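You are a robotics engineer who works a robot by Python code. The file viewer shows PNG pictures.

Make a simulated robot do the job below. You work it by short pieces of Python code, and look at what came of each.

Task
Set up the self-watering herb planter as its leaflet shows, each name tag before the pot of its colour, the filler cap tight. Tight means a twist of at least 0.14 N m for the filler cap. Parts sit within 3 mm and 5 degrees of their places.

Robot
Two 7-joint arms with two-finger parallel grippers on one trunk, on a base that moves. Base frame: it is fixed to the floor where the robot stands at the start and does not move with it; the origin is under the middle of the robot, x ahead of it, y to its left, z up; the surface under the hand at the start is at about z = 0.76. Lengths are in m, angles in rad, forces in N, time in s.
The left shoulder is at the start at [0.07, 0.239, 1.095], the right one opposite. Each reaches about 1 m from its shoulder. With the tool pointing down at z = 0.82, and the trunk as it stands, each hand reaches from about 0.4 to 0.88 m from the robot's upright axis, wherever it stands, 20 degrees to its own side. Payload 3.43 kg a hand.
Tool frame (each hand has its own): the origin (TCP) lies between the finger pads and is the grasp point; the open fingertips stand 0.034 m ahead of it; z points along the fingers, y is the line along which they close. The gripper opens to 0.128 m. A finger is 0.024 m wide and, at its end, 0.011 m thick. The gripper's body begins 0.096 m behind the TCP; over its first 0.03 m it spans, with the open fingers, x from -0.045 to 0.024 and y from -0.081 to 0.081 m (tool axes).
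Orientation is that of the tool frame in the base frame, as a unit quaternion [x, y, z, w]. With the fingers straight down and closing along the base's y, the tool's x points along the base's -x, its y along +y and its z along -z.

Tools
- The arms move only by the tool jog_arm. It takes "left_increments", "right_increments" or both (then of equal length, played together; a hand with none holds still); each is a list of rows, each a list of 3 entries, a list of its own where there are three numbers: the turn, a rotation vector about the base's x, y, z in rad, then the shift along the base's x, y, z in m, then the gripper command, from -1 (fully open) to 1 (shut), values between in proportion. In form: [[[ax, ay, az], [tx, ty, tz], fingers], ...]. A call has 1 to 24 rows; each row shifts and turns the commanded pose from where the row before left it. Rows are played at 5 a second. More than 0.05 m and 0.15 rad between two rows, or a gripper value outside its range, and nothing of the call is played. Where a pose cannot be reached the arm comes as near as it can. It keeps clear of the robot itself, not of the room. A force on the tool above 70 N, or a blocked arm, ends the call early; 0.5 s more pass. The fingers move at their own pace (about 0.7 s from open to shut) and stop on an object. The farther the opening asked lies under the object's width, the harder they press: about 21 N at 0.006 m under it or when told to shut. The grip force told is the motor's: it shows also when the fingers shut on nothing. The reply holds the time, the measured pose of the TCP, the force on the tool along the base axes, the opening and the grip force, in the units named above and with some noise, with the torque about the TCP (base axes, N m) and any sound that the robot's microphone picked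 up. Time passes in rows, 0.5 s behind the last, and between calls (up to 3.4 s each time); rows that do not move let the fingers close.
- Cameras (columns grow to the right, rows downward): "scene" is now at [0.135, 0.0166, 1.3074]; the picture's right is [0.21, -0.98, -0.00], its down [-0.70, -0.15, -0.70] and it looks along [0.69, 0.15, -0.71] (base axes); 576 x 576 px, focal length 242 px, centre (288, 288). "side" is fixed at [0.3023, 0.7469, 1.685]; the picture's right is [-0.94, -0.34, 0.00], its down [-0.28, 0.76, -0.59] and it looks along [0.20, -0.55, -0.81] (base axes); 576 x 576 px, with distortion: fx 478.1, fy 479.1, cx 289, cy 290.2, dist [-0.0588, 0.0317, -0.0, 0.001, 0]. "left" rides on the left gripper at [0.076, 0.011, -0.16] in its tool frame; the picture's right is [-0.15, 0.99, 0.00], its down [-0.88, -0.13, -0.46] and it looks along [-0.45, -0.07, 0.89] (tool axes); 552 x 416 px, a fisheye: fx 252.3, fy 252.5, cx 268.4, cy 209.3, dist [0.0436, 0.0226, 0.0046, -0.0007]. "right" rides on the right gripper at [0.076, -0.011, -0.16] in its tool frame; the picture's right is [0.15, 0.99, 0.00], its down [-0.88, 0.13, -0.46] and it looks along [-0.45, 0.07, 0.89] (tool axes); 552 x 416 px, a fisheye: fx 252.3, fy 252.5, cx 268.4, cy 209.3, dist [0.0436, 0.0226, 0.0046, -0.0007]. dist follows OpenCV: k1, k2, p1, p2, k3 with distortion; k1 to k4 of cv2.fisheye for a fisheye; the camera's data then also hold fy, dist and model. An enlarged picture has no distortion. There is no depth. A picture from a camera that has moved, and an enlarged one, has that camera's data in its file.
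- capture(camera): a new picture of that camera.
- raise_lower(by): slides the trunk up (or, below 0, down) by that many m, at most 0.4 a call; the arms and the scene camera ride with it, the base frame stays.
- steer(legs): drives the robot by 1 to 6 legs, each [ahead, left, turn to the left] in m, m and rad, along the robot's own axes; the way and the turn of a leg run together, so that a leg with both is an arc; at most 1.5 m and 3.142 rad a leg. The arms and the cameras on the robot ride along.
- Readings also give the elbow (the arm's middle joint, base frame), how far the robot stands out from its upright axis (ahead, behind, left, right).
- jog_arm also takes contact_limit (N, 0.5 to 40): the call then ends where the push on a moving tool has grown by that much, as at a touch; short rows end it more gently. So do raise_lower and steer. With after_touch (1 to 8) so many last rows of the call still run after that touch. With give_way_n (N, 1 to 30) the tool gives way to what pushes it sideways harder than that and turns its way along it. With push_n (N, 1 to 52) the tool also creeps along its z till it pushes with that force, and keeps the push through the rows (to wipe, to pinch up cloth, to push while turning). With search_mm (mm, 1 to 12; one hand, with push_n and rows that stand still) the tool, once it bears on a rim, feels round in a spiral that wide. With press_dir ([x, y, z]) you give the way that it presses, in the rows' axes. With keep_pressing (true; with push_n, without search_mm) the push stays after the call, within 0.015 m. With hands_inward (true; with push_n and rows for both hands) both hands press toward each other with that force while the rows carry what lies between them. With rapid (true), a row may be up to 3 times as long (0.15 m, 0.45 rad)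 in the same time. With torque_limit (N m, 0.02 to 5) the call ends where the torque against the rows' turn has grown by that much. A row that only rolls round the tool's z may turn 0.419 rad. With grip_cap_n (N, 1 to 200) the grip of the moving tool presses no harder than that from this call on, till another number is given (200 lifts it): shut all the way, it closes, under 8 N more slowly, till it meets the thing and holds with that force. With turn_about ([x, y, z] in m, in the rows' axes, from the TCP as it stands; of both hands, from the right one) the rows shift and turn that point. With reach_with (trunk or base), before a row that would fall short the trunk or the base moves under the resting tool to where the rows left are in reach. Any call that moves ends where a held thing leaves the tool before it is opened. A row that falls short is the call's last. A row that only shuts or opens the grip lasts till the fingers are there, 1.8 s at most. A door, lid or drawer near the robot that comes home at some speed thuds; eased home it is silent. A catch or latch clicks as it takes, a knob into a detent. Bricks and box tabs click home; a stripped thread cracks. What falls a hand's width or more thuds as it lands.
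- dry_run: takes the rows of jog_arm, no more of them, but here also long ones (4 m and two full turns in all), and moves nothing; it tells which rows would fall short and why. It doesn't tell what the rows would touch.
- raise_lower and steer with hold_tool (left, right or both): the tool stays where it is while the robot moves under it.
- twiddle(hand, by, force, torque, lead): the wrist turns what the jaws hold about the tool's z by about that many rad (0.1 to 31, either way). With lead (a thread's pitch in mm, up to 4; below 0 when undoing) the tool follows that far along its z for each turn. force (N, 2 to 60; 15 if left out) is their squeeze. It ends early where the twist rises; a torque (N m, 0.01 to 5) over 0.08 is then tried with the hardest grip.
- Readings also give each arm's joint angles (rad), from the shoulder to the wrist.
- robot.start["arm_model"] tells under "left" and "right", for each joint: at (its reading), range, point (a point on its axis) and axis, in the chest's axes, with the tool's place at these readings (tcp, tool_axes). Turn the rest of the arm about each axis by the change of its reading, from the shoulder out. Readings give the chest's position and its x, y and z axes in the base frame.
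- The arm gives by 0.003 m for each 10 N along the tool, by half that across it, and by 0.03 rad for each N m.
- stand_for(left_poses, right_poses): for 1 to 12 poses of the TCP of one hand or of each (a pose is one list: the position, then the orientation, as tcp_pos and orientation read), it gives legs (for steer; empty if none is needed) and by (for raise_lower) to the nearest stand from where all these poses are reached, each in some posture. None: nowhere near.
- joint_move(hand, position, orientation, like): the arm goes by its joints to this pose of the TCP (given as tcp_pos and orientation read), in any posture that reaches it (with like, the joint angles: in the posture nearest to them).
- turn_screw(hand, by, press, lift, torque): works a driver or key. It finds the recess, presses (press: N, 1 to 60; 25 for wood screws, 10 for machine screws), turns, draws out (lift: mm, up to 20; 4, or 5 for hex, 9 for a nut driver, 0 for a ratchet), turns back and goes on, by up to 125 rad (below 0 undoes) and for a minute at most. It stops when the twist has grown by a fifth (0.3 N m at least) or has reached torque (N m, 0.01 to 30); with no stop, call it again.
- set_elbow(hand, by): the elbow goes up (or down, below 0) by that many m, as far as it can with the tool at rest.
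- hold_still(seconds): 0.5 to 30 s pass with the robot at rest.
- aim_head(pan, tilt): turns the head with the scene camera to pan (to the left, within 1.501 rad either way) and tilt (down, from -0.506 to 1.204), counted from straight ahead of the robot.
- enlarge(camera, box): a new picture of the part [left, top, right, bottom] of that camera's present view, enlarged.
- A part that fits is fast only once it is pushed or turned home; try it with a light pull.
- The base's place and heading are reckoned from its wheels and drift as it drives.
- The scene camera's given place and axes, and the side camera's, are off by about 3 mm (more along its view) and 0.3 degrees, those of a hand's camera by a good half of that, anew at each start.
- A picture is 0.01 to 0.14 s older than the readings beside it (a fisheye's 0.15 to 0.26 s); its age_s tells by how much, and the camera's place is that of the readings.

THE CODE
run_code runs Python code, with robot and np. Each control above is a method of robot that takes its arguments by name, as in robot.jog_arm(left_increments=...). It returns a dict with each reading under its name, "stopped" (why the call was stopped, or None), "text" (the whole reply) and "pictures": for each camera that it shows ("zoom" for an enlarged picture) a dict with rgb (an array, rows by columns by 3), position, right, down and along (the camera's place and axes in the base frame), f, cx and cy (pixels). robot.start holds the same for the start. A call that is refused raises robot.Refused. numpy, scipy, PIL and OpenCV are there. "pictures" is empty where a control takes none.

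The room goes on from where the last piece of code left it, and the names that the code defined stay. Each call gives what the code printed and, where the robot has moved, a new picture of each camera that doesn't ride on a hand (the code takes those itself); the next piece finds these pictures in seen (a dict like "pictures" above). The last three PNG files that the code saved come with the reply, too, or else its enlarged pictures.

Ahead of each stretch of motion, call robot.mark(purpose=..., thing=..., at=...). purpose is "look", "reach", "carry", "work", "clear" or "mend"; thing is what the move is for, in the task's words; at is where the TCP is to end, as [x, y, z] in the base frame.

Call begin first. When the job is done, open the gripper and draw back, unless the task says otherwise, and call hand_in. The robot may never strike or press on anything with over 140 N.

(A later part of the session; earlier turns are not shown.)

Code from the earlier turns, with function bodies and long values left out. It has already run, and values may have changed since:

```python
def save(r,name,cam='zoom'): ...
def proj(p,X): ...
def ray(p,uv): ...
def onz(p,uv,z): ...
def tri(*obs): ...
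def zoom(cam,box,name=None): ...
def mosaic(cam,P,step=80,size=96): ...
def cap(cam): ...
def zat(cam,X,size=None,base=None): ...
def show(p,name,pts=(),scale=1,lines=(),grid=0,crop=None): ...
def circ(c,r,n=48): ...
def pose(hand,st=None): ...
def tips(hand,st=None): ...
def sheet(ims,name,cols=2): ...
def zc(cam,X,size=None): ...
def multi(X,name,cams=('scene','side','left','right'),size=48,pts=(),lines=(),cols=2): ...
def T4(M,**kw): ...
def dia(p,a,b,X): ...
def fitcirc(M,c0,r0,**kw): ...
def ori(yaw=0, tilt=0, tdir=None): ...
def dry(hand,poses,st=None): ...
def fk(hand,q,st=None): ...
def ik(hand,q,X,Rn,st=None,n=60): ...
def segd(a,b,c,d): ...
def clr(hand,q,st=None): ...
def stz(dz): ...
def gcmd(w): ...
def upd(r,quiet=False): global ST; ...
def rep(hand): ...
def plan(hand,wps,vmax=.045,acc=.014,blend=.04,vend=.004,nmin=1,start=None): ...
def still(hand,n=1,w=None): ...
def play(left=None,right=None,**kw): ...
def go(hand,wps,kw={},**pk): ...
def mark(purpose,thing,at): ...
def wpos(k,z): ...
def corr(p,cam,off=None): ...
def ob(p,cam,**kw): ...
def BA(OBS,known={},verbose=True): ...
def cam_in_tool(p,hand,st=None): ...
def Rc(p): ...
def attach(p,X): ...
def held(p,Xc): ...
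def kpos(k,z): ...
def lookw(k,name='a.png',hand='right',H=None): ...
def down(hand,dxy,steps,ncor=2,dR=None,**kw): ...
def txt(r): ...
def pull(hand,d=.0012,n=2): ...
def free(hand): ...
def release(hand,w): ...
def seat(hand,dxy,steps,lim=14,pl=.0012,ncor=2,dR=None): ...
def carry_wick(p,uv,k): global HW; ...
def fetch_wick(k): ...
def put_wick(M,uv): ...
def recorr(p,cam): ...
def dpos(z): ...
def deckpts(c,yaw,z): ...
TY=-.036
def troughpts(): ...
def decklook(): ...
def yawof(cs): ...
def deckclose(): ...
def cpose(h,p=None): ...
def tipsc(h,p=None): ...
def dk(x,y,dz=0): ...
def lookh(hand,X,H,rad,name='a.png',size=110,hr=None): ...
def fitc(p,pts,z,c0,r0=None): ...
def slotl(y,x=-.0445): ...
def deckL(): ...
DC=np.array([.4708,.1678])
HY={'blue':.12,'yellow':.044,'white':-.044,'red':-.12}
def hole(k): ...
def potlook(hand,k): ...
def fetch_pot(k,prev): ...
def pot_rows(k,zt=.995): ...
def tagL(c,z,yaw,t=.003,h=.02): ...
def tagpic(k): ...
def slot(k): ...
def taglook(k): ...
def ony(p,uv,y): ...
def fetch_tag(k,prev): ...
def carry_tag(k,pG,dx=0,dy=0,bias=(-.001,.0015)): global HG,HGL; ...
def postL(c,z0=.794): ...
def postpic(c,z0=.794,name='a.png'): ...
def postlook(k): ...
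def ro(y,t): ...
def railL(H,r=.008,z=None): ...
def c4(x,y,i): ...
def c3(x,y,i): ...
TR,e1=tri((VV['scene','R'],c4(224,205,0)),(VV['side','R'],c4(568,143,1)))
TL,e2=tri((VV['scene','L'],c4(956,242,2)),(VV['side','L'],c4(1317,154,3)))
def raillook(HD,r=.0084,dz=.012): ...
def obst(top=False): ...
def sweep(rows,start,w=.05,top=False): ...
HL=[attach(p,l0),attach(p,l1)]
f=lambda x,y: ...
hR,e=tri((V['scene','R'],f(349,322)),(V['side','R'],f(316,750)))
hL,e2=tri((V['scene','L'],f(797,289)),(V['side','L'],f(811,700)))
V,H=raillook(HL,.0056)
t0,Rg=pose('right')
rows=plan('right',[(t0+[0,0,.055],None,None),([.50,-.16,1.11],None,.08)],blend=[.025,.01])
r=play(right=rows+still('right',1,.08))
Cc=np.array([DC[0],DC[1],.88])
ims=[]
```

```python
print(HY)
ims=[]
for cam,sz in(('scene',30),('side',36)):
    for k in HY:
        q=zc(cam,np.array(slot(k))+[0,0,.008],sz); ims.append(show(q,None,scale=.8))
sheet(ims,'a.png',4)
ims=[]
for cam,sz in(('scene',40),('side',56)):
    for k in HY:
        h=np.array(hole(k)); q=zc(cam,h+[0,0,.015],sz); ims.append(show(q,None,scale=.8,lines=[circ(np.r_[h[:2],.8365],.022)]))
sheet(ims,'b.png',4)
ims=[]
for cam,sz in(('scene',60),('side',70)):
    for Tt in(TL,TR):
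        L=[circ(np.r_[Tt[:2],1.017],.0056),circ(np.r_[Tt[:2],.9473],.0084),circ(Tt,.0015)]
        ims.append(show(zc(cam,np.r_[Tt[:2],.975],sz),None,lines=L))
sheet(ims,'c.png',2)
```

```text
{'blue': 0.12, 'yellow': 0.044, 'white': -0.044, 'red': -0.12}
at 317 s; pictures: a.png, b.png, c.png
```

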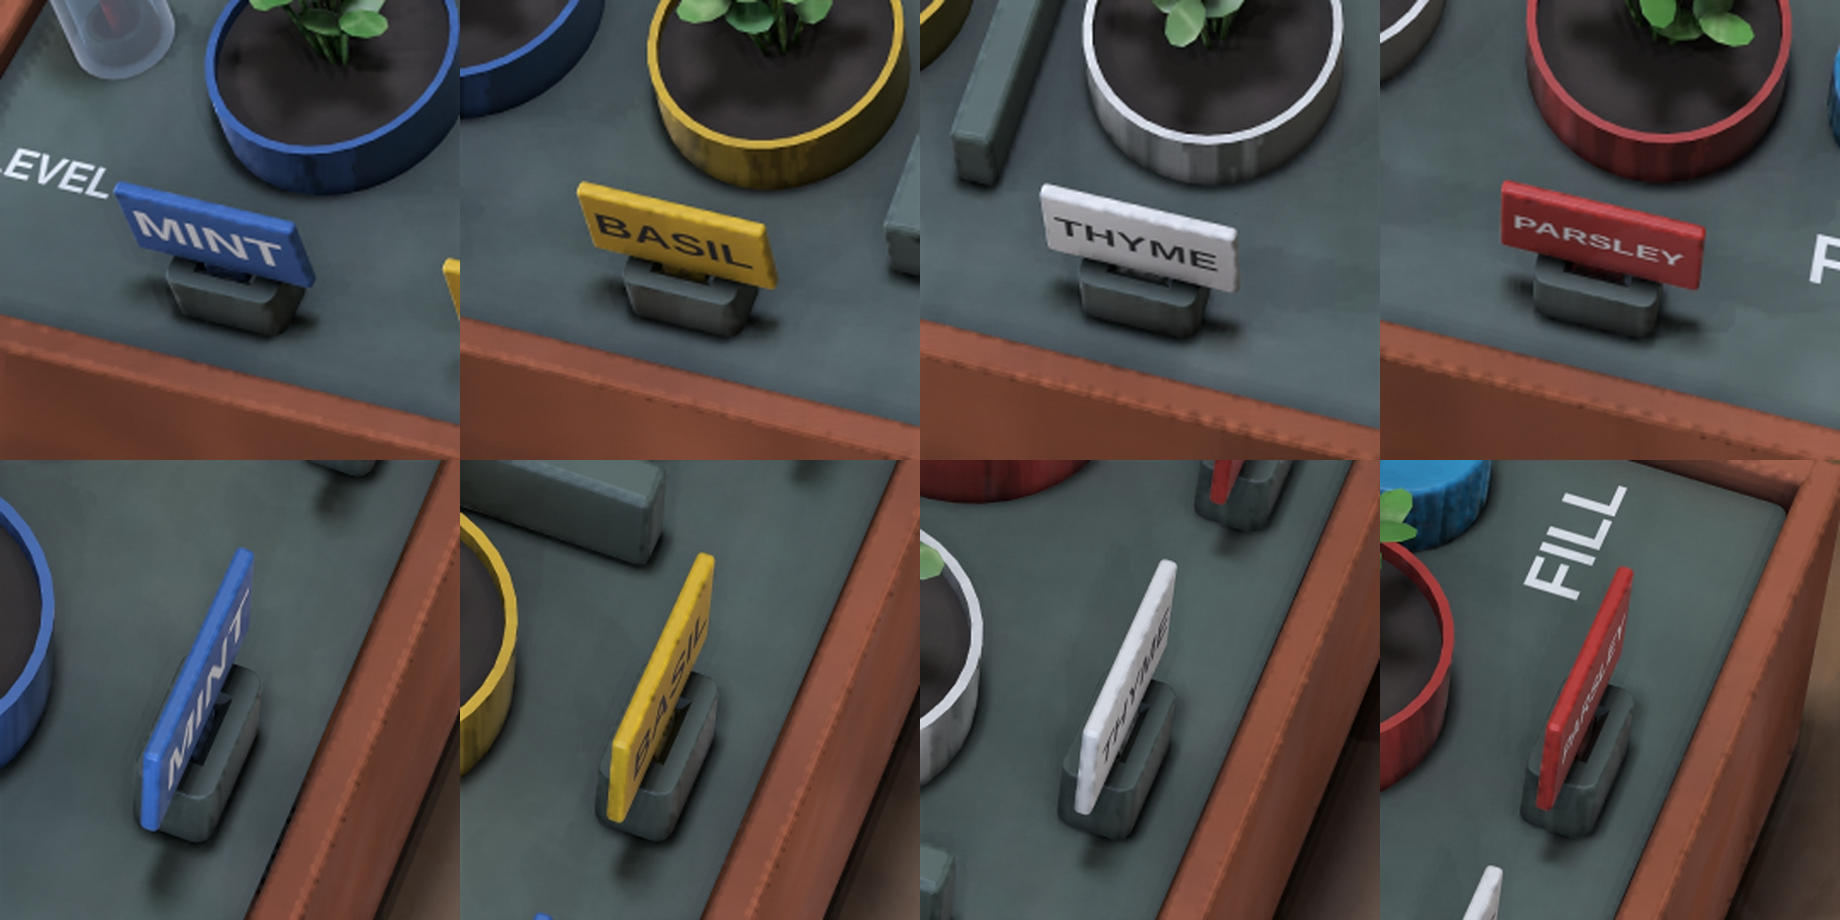

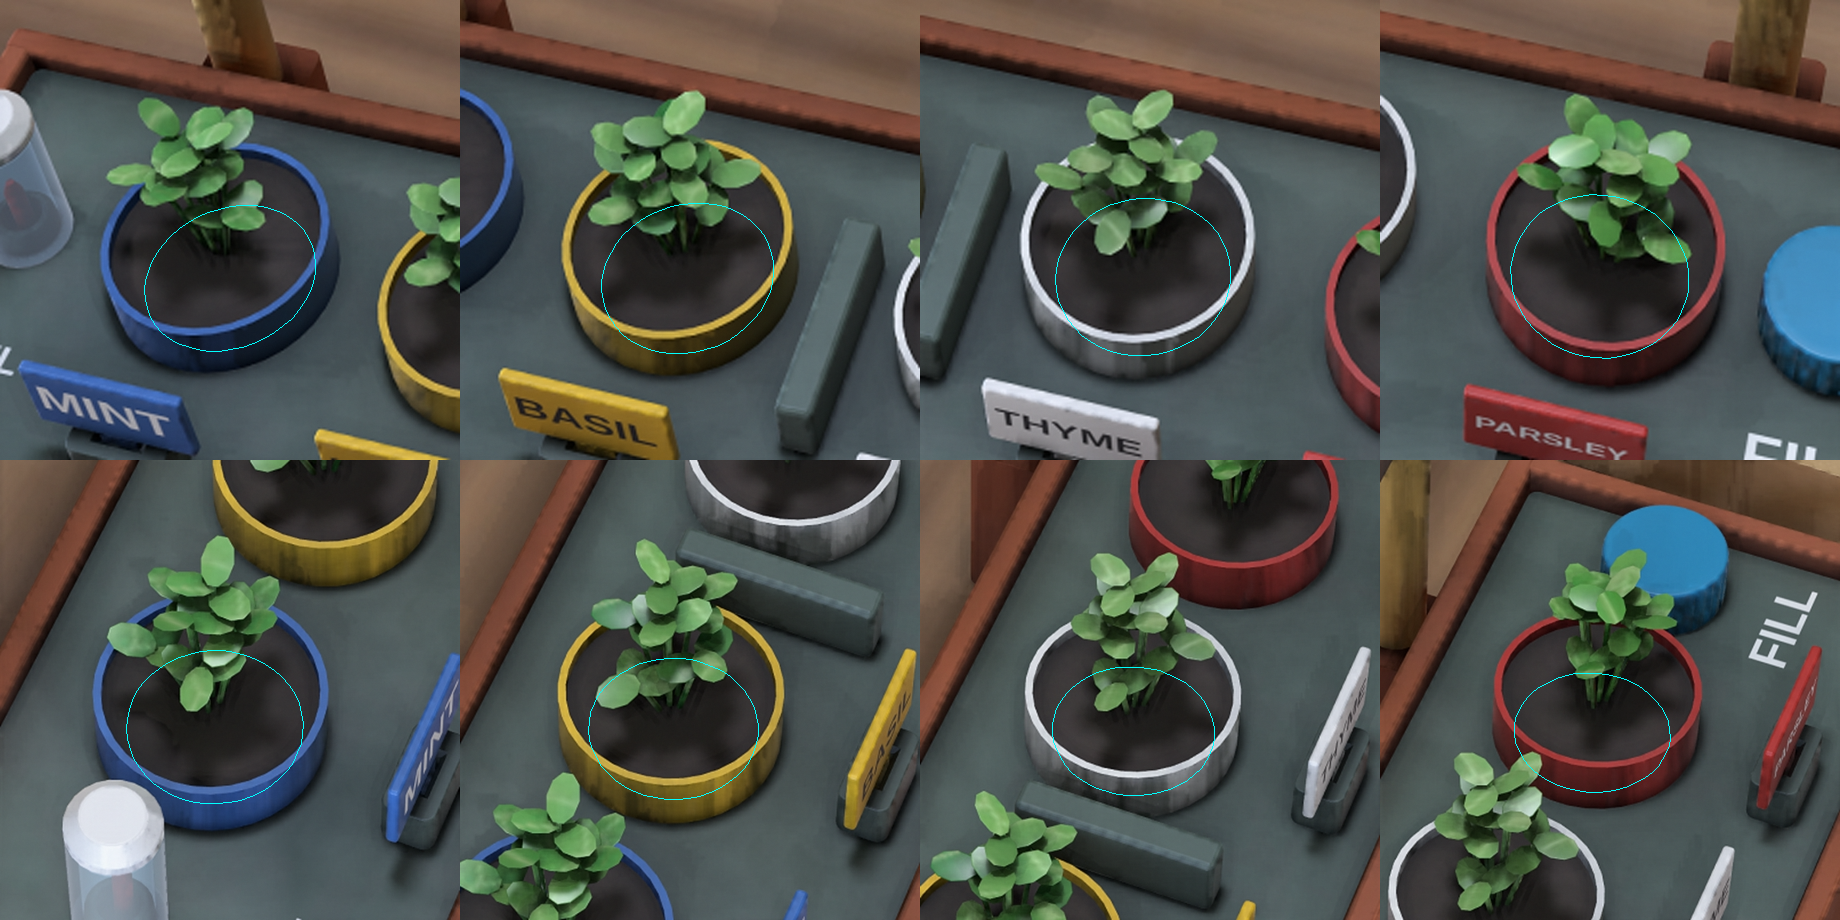

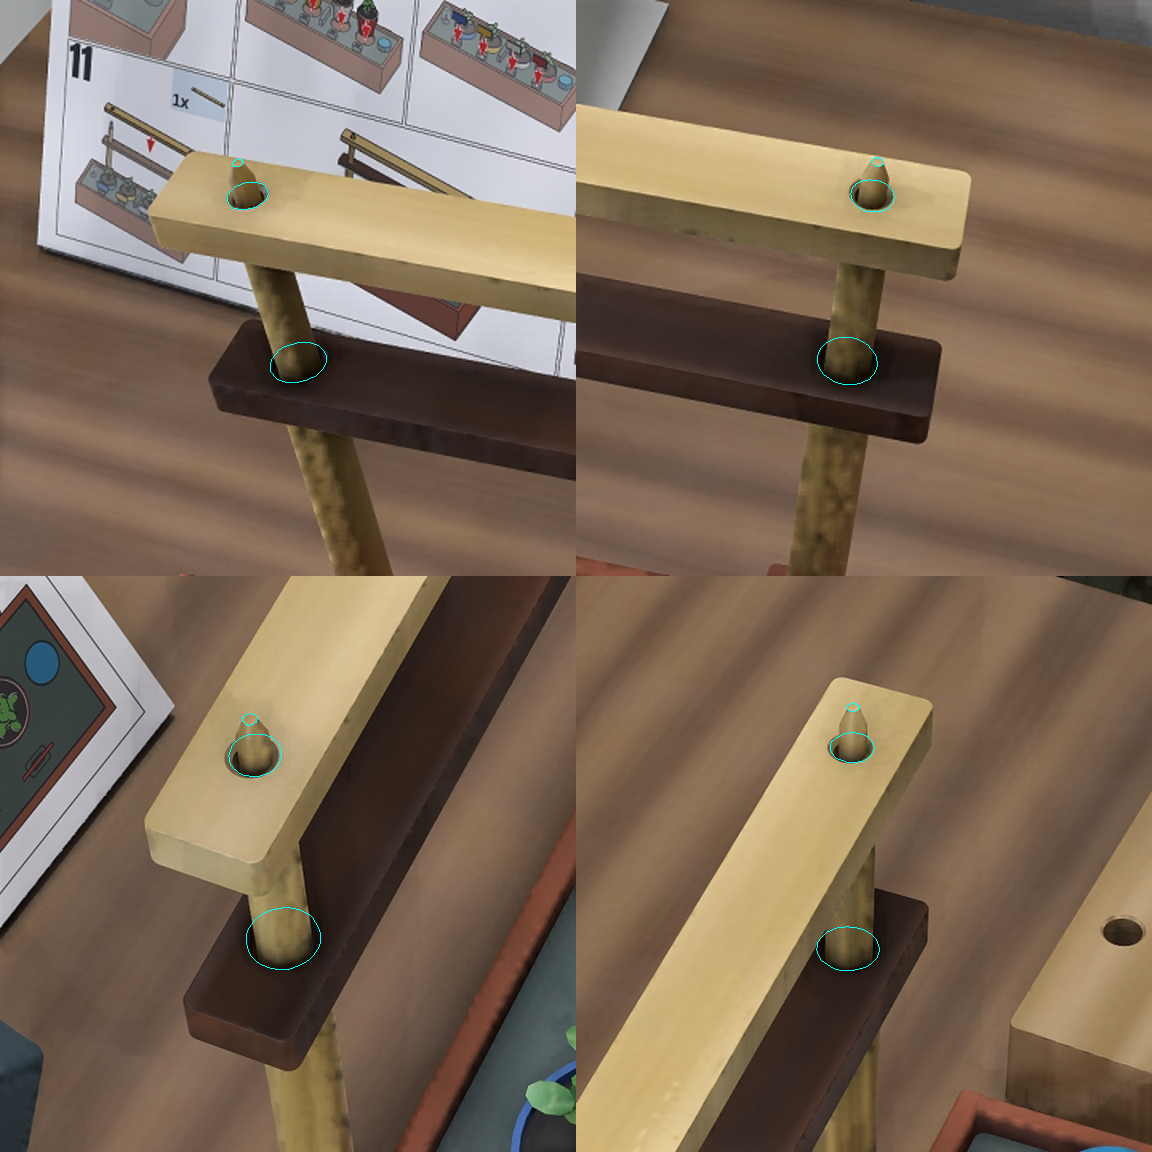

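```python
px={'blue':[((119,185),(152,757)),((296,225),(245,551))],'yellow':[((582,185),(620,745)),((763,227),(706,557))],'white':[((1046,187),(1090,735)),((1232,230),(1168,564))],'red':[((1507,184),(1555,725)),((1700,228),(1626,571))]}
for i,k in enumerate(HY):
    s=np.array(slot(k)); A=zc('scene',s+[0,0,.008],30); B=zc('side',s+[0,0,.008],36)
    P=[tri((A,((a[0]-460*i)/.8,a[1]/.8)),(B,((b[0]-460*i)/.8,(b[1]-460)/.8)))[0] for a,b in px[k]]
    d=P[0]-P[1]; print(k,(P[0]+P[1])/2-s,'yaw',round(np.degrees(-np.arctan2(d[0],d[1])-TY),1),'roll',round(np.degrees(d[2]/np.linalg.norm(d)),1))
```

```text
blue [0.0019 0.0003 0.0223] yaw 0.1 roll 0.3
yellow [0.0015 0.0002 0.0226] yaw -0.4 roll -0.3
white [0.001  0.0001 0.0228] yaw -0.7 roll -1.5
red [0.0011 0.0004 0.0234] yaw -0.4 roll -0.6
at 317 s; pictures: 1195_zoom.png, 1197_zoom.png, 1199_zoom.png
```

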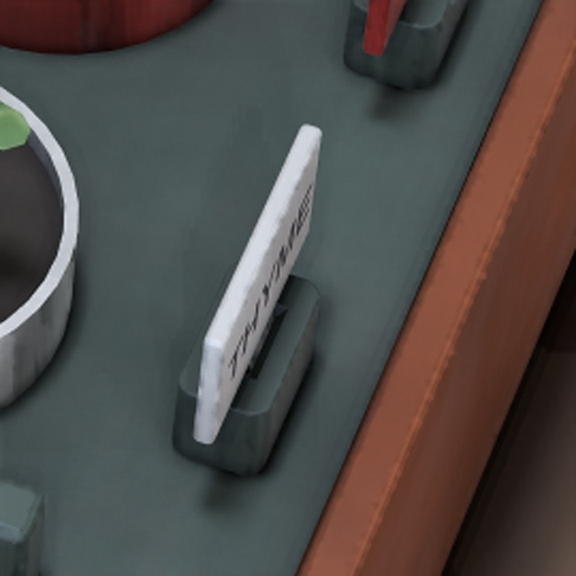

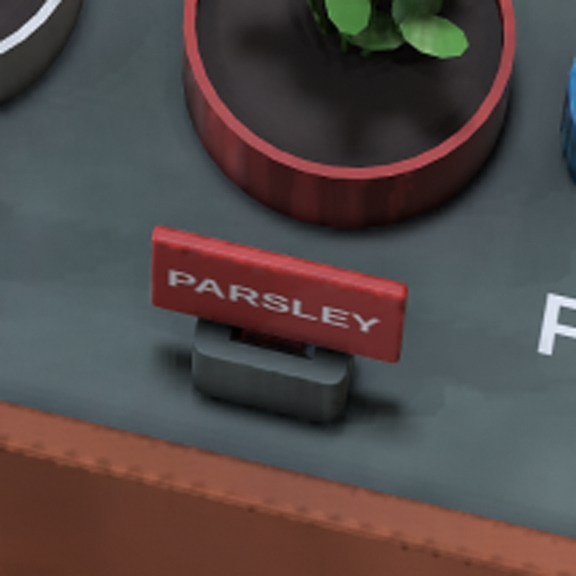

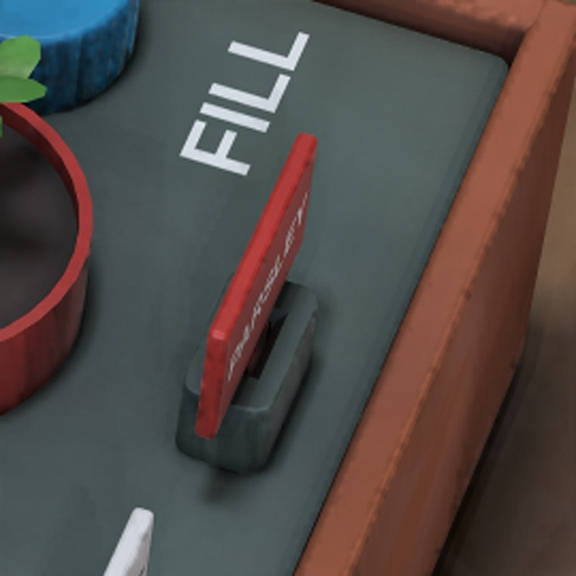

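Request:
hand_in()

```text
Handed in.
```

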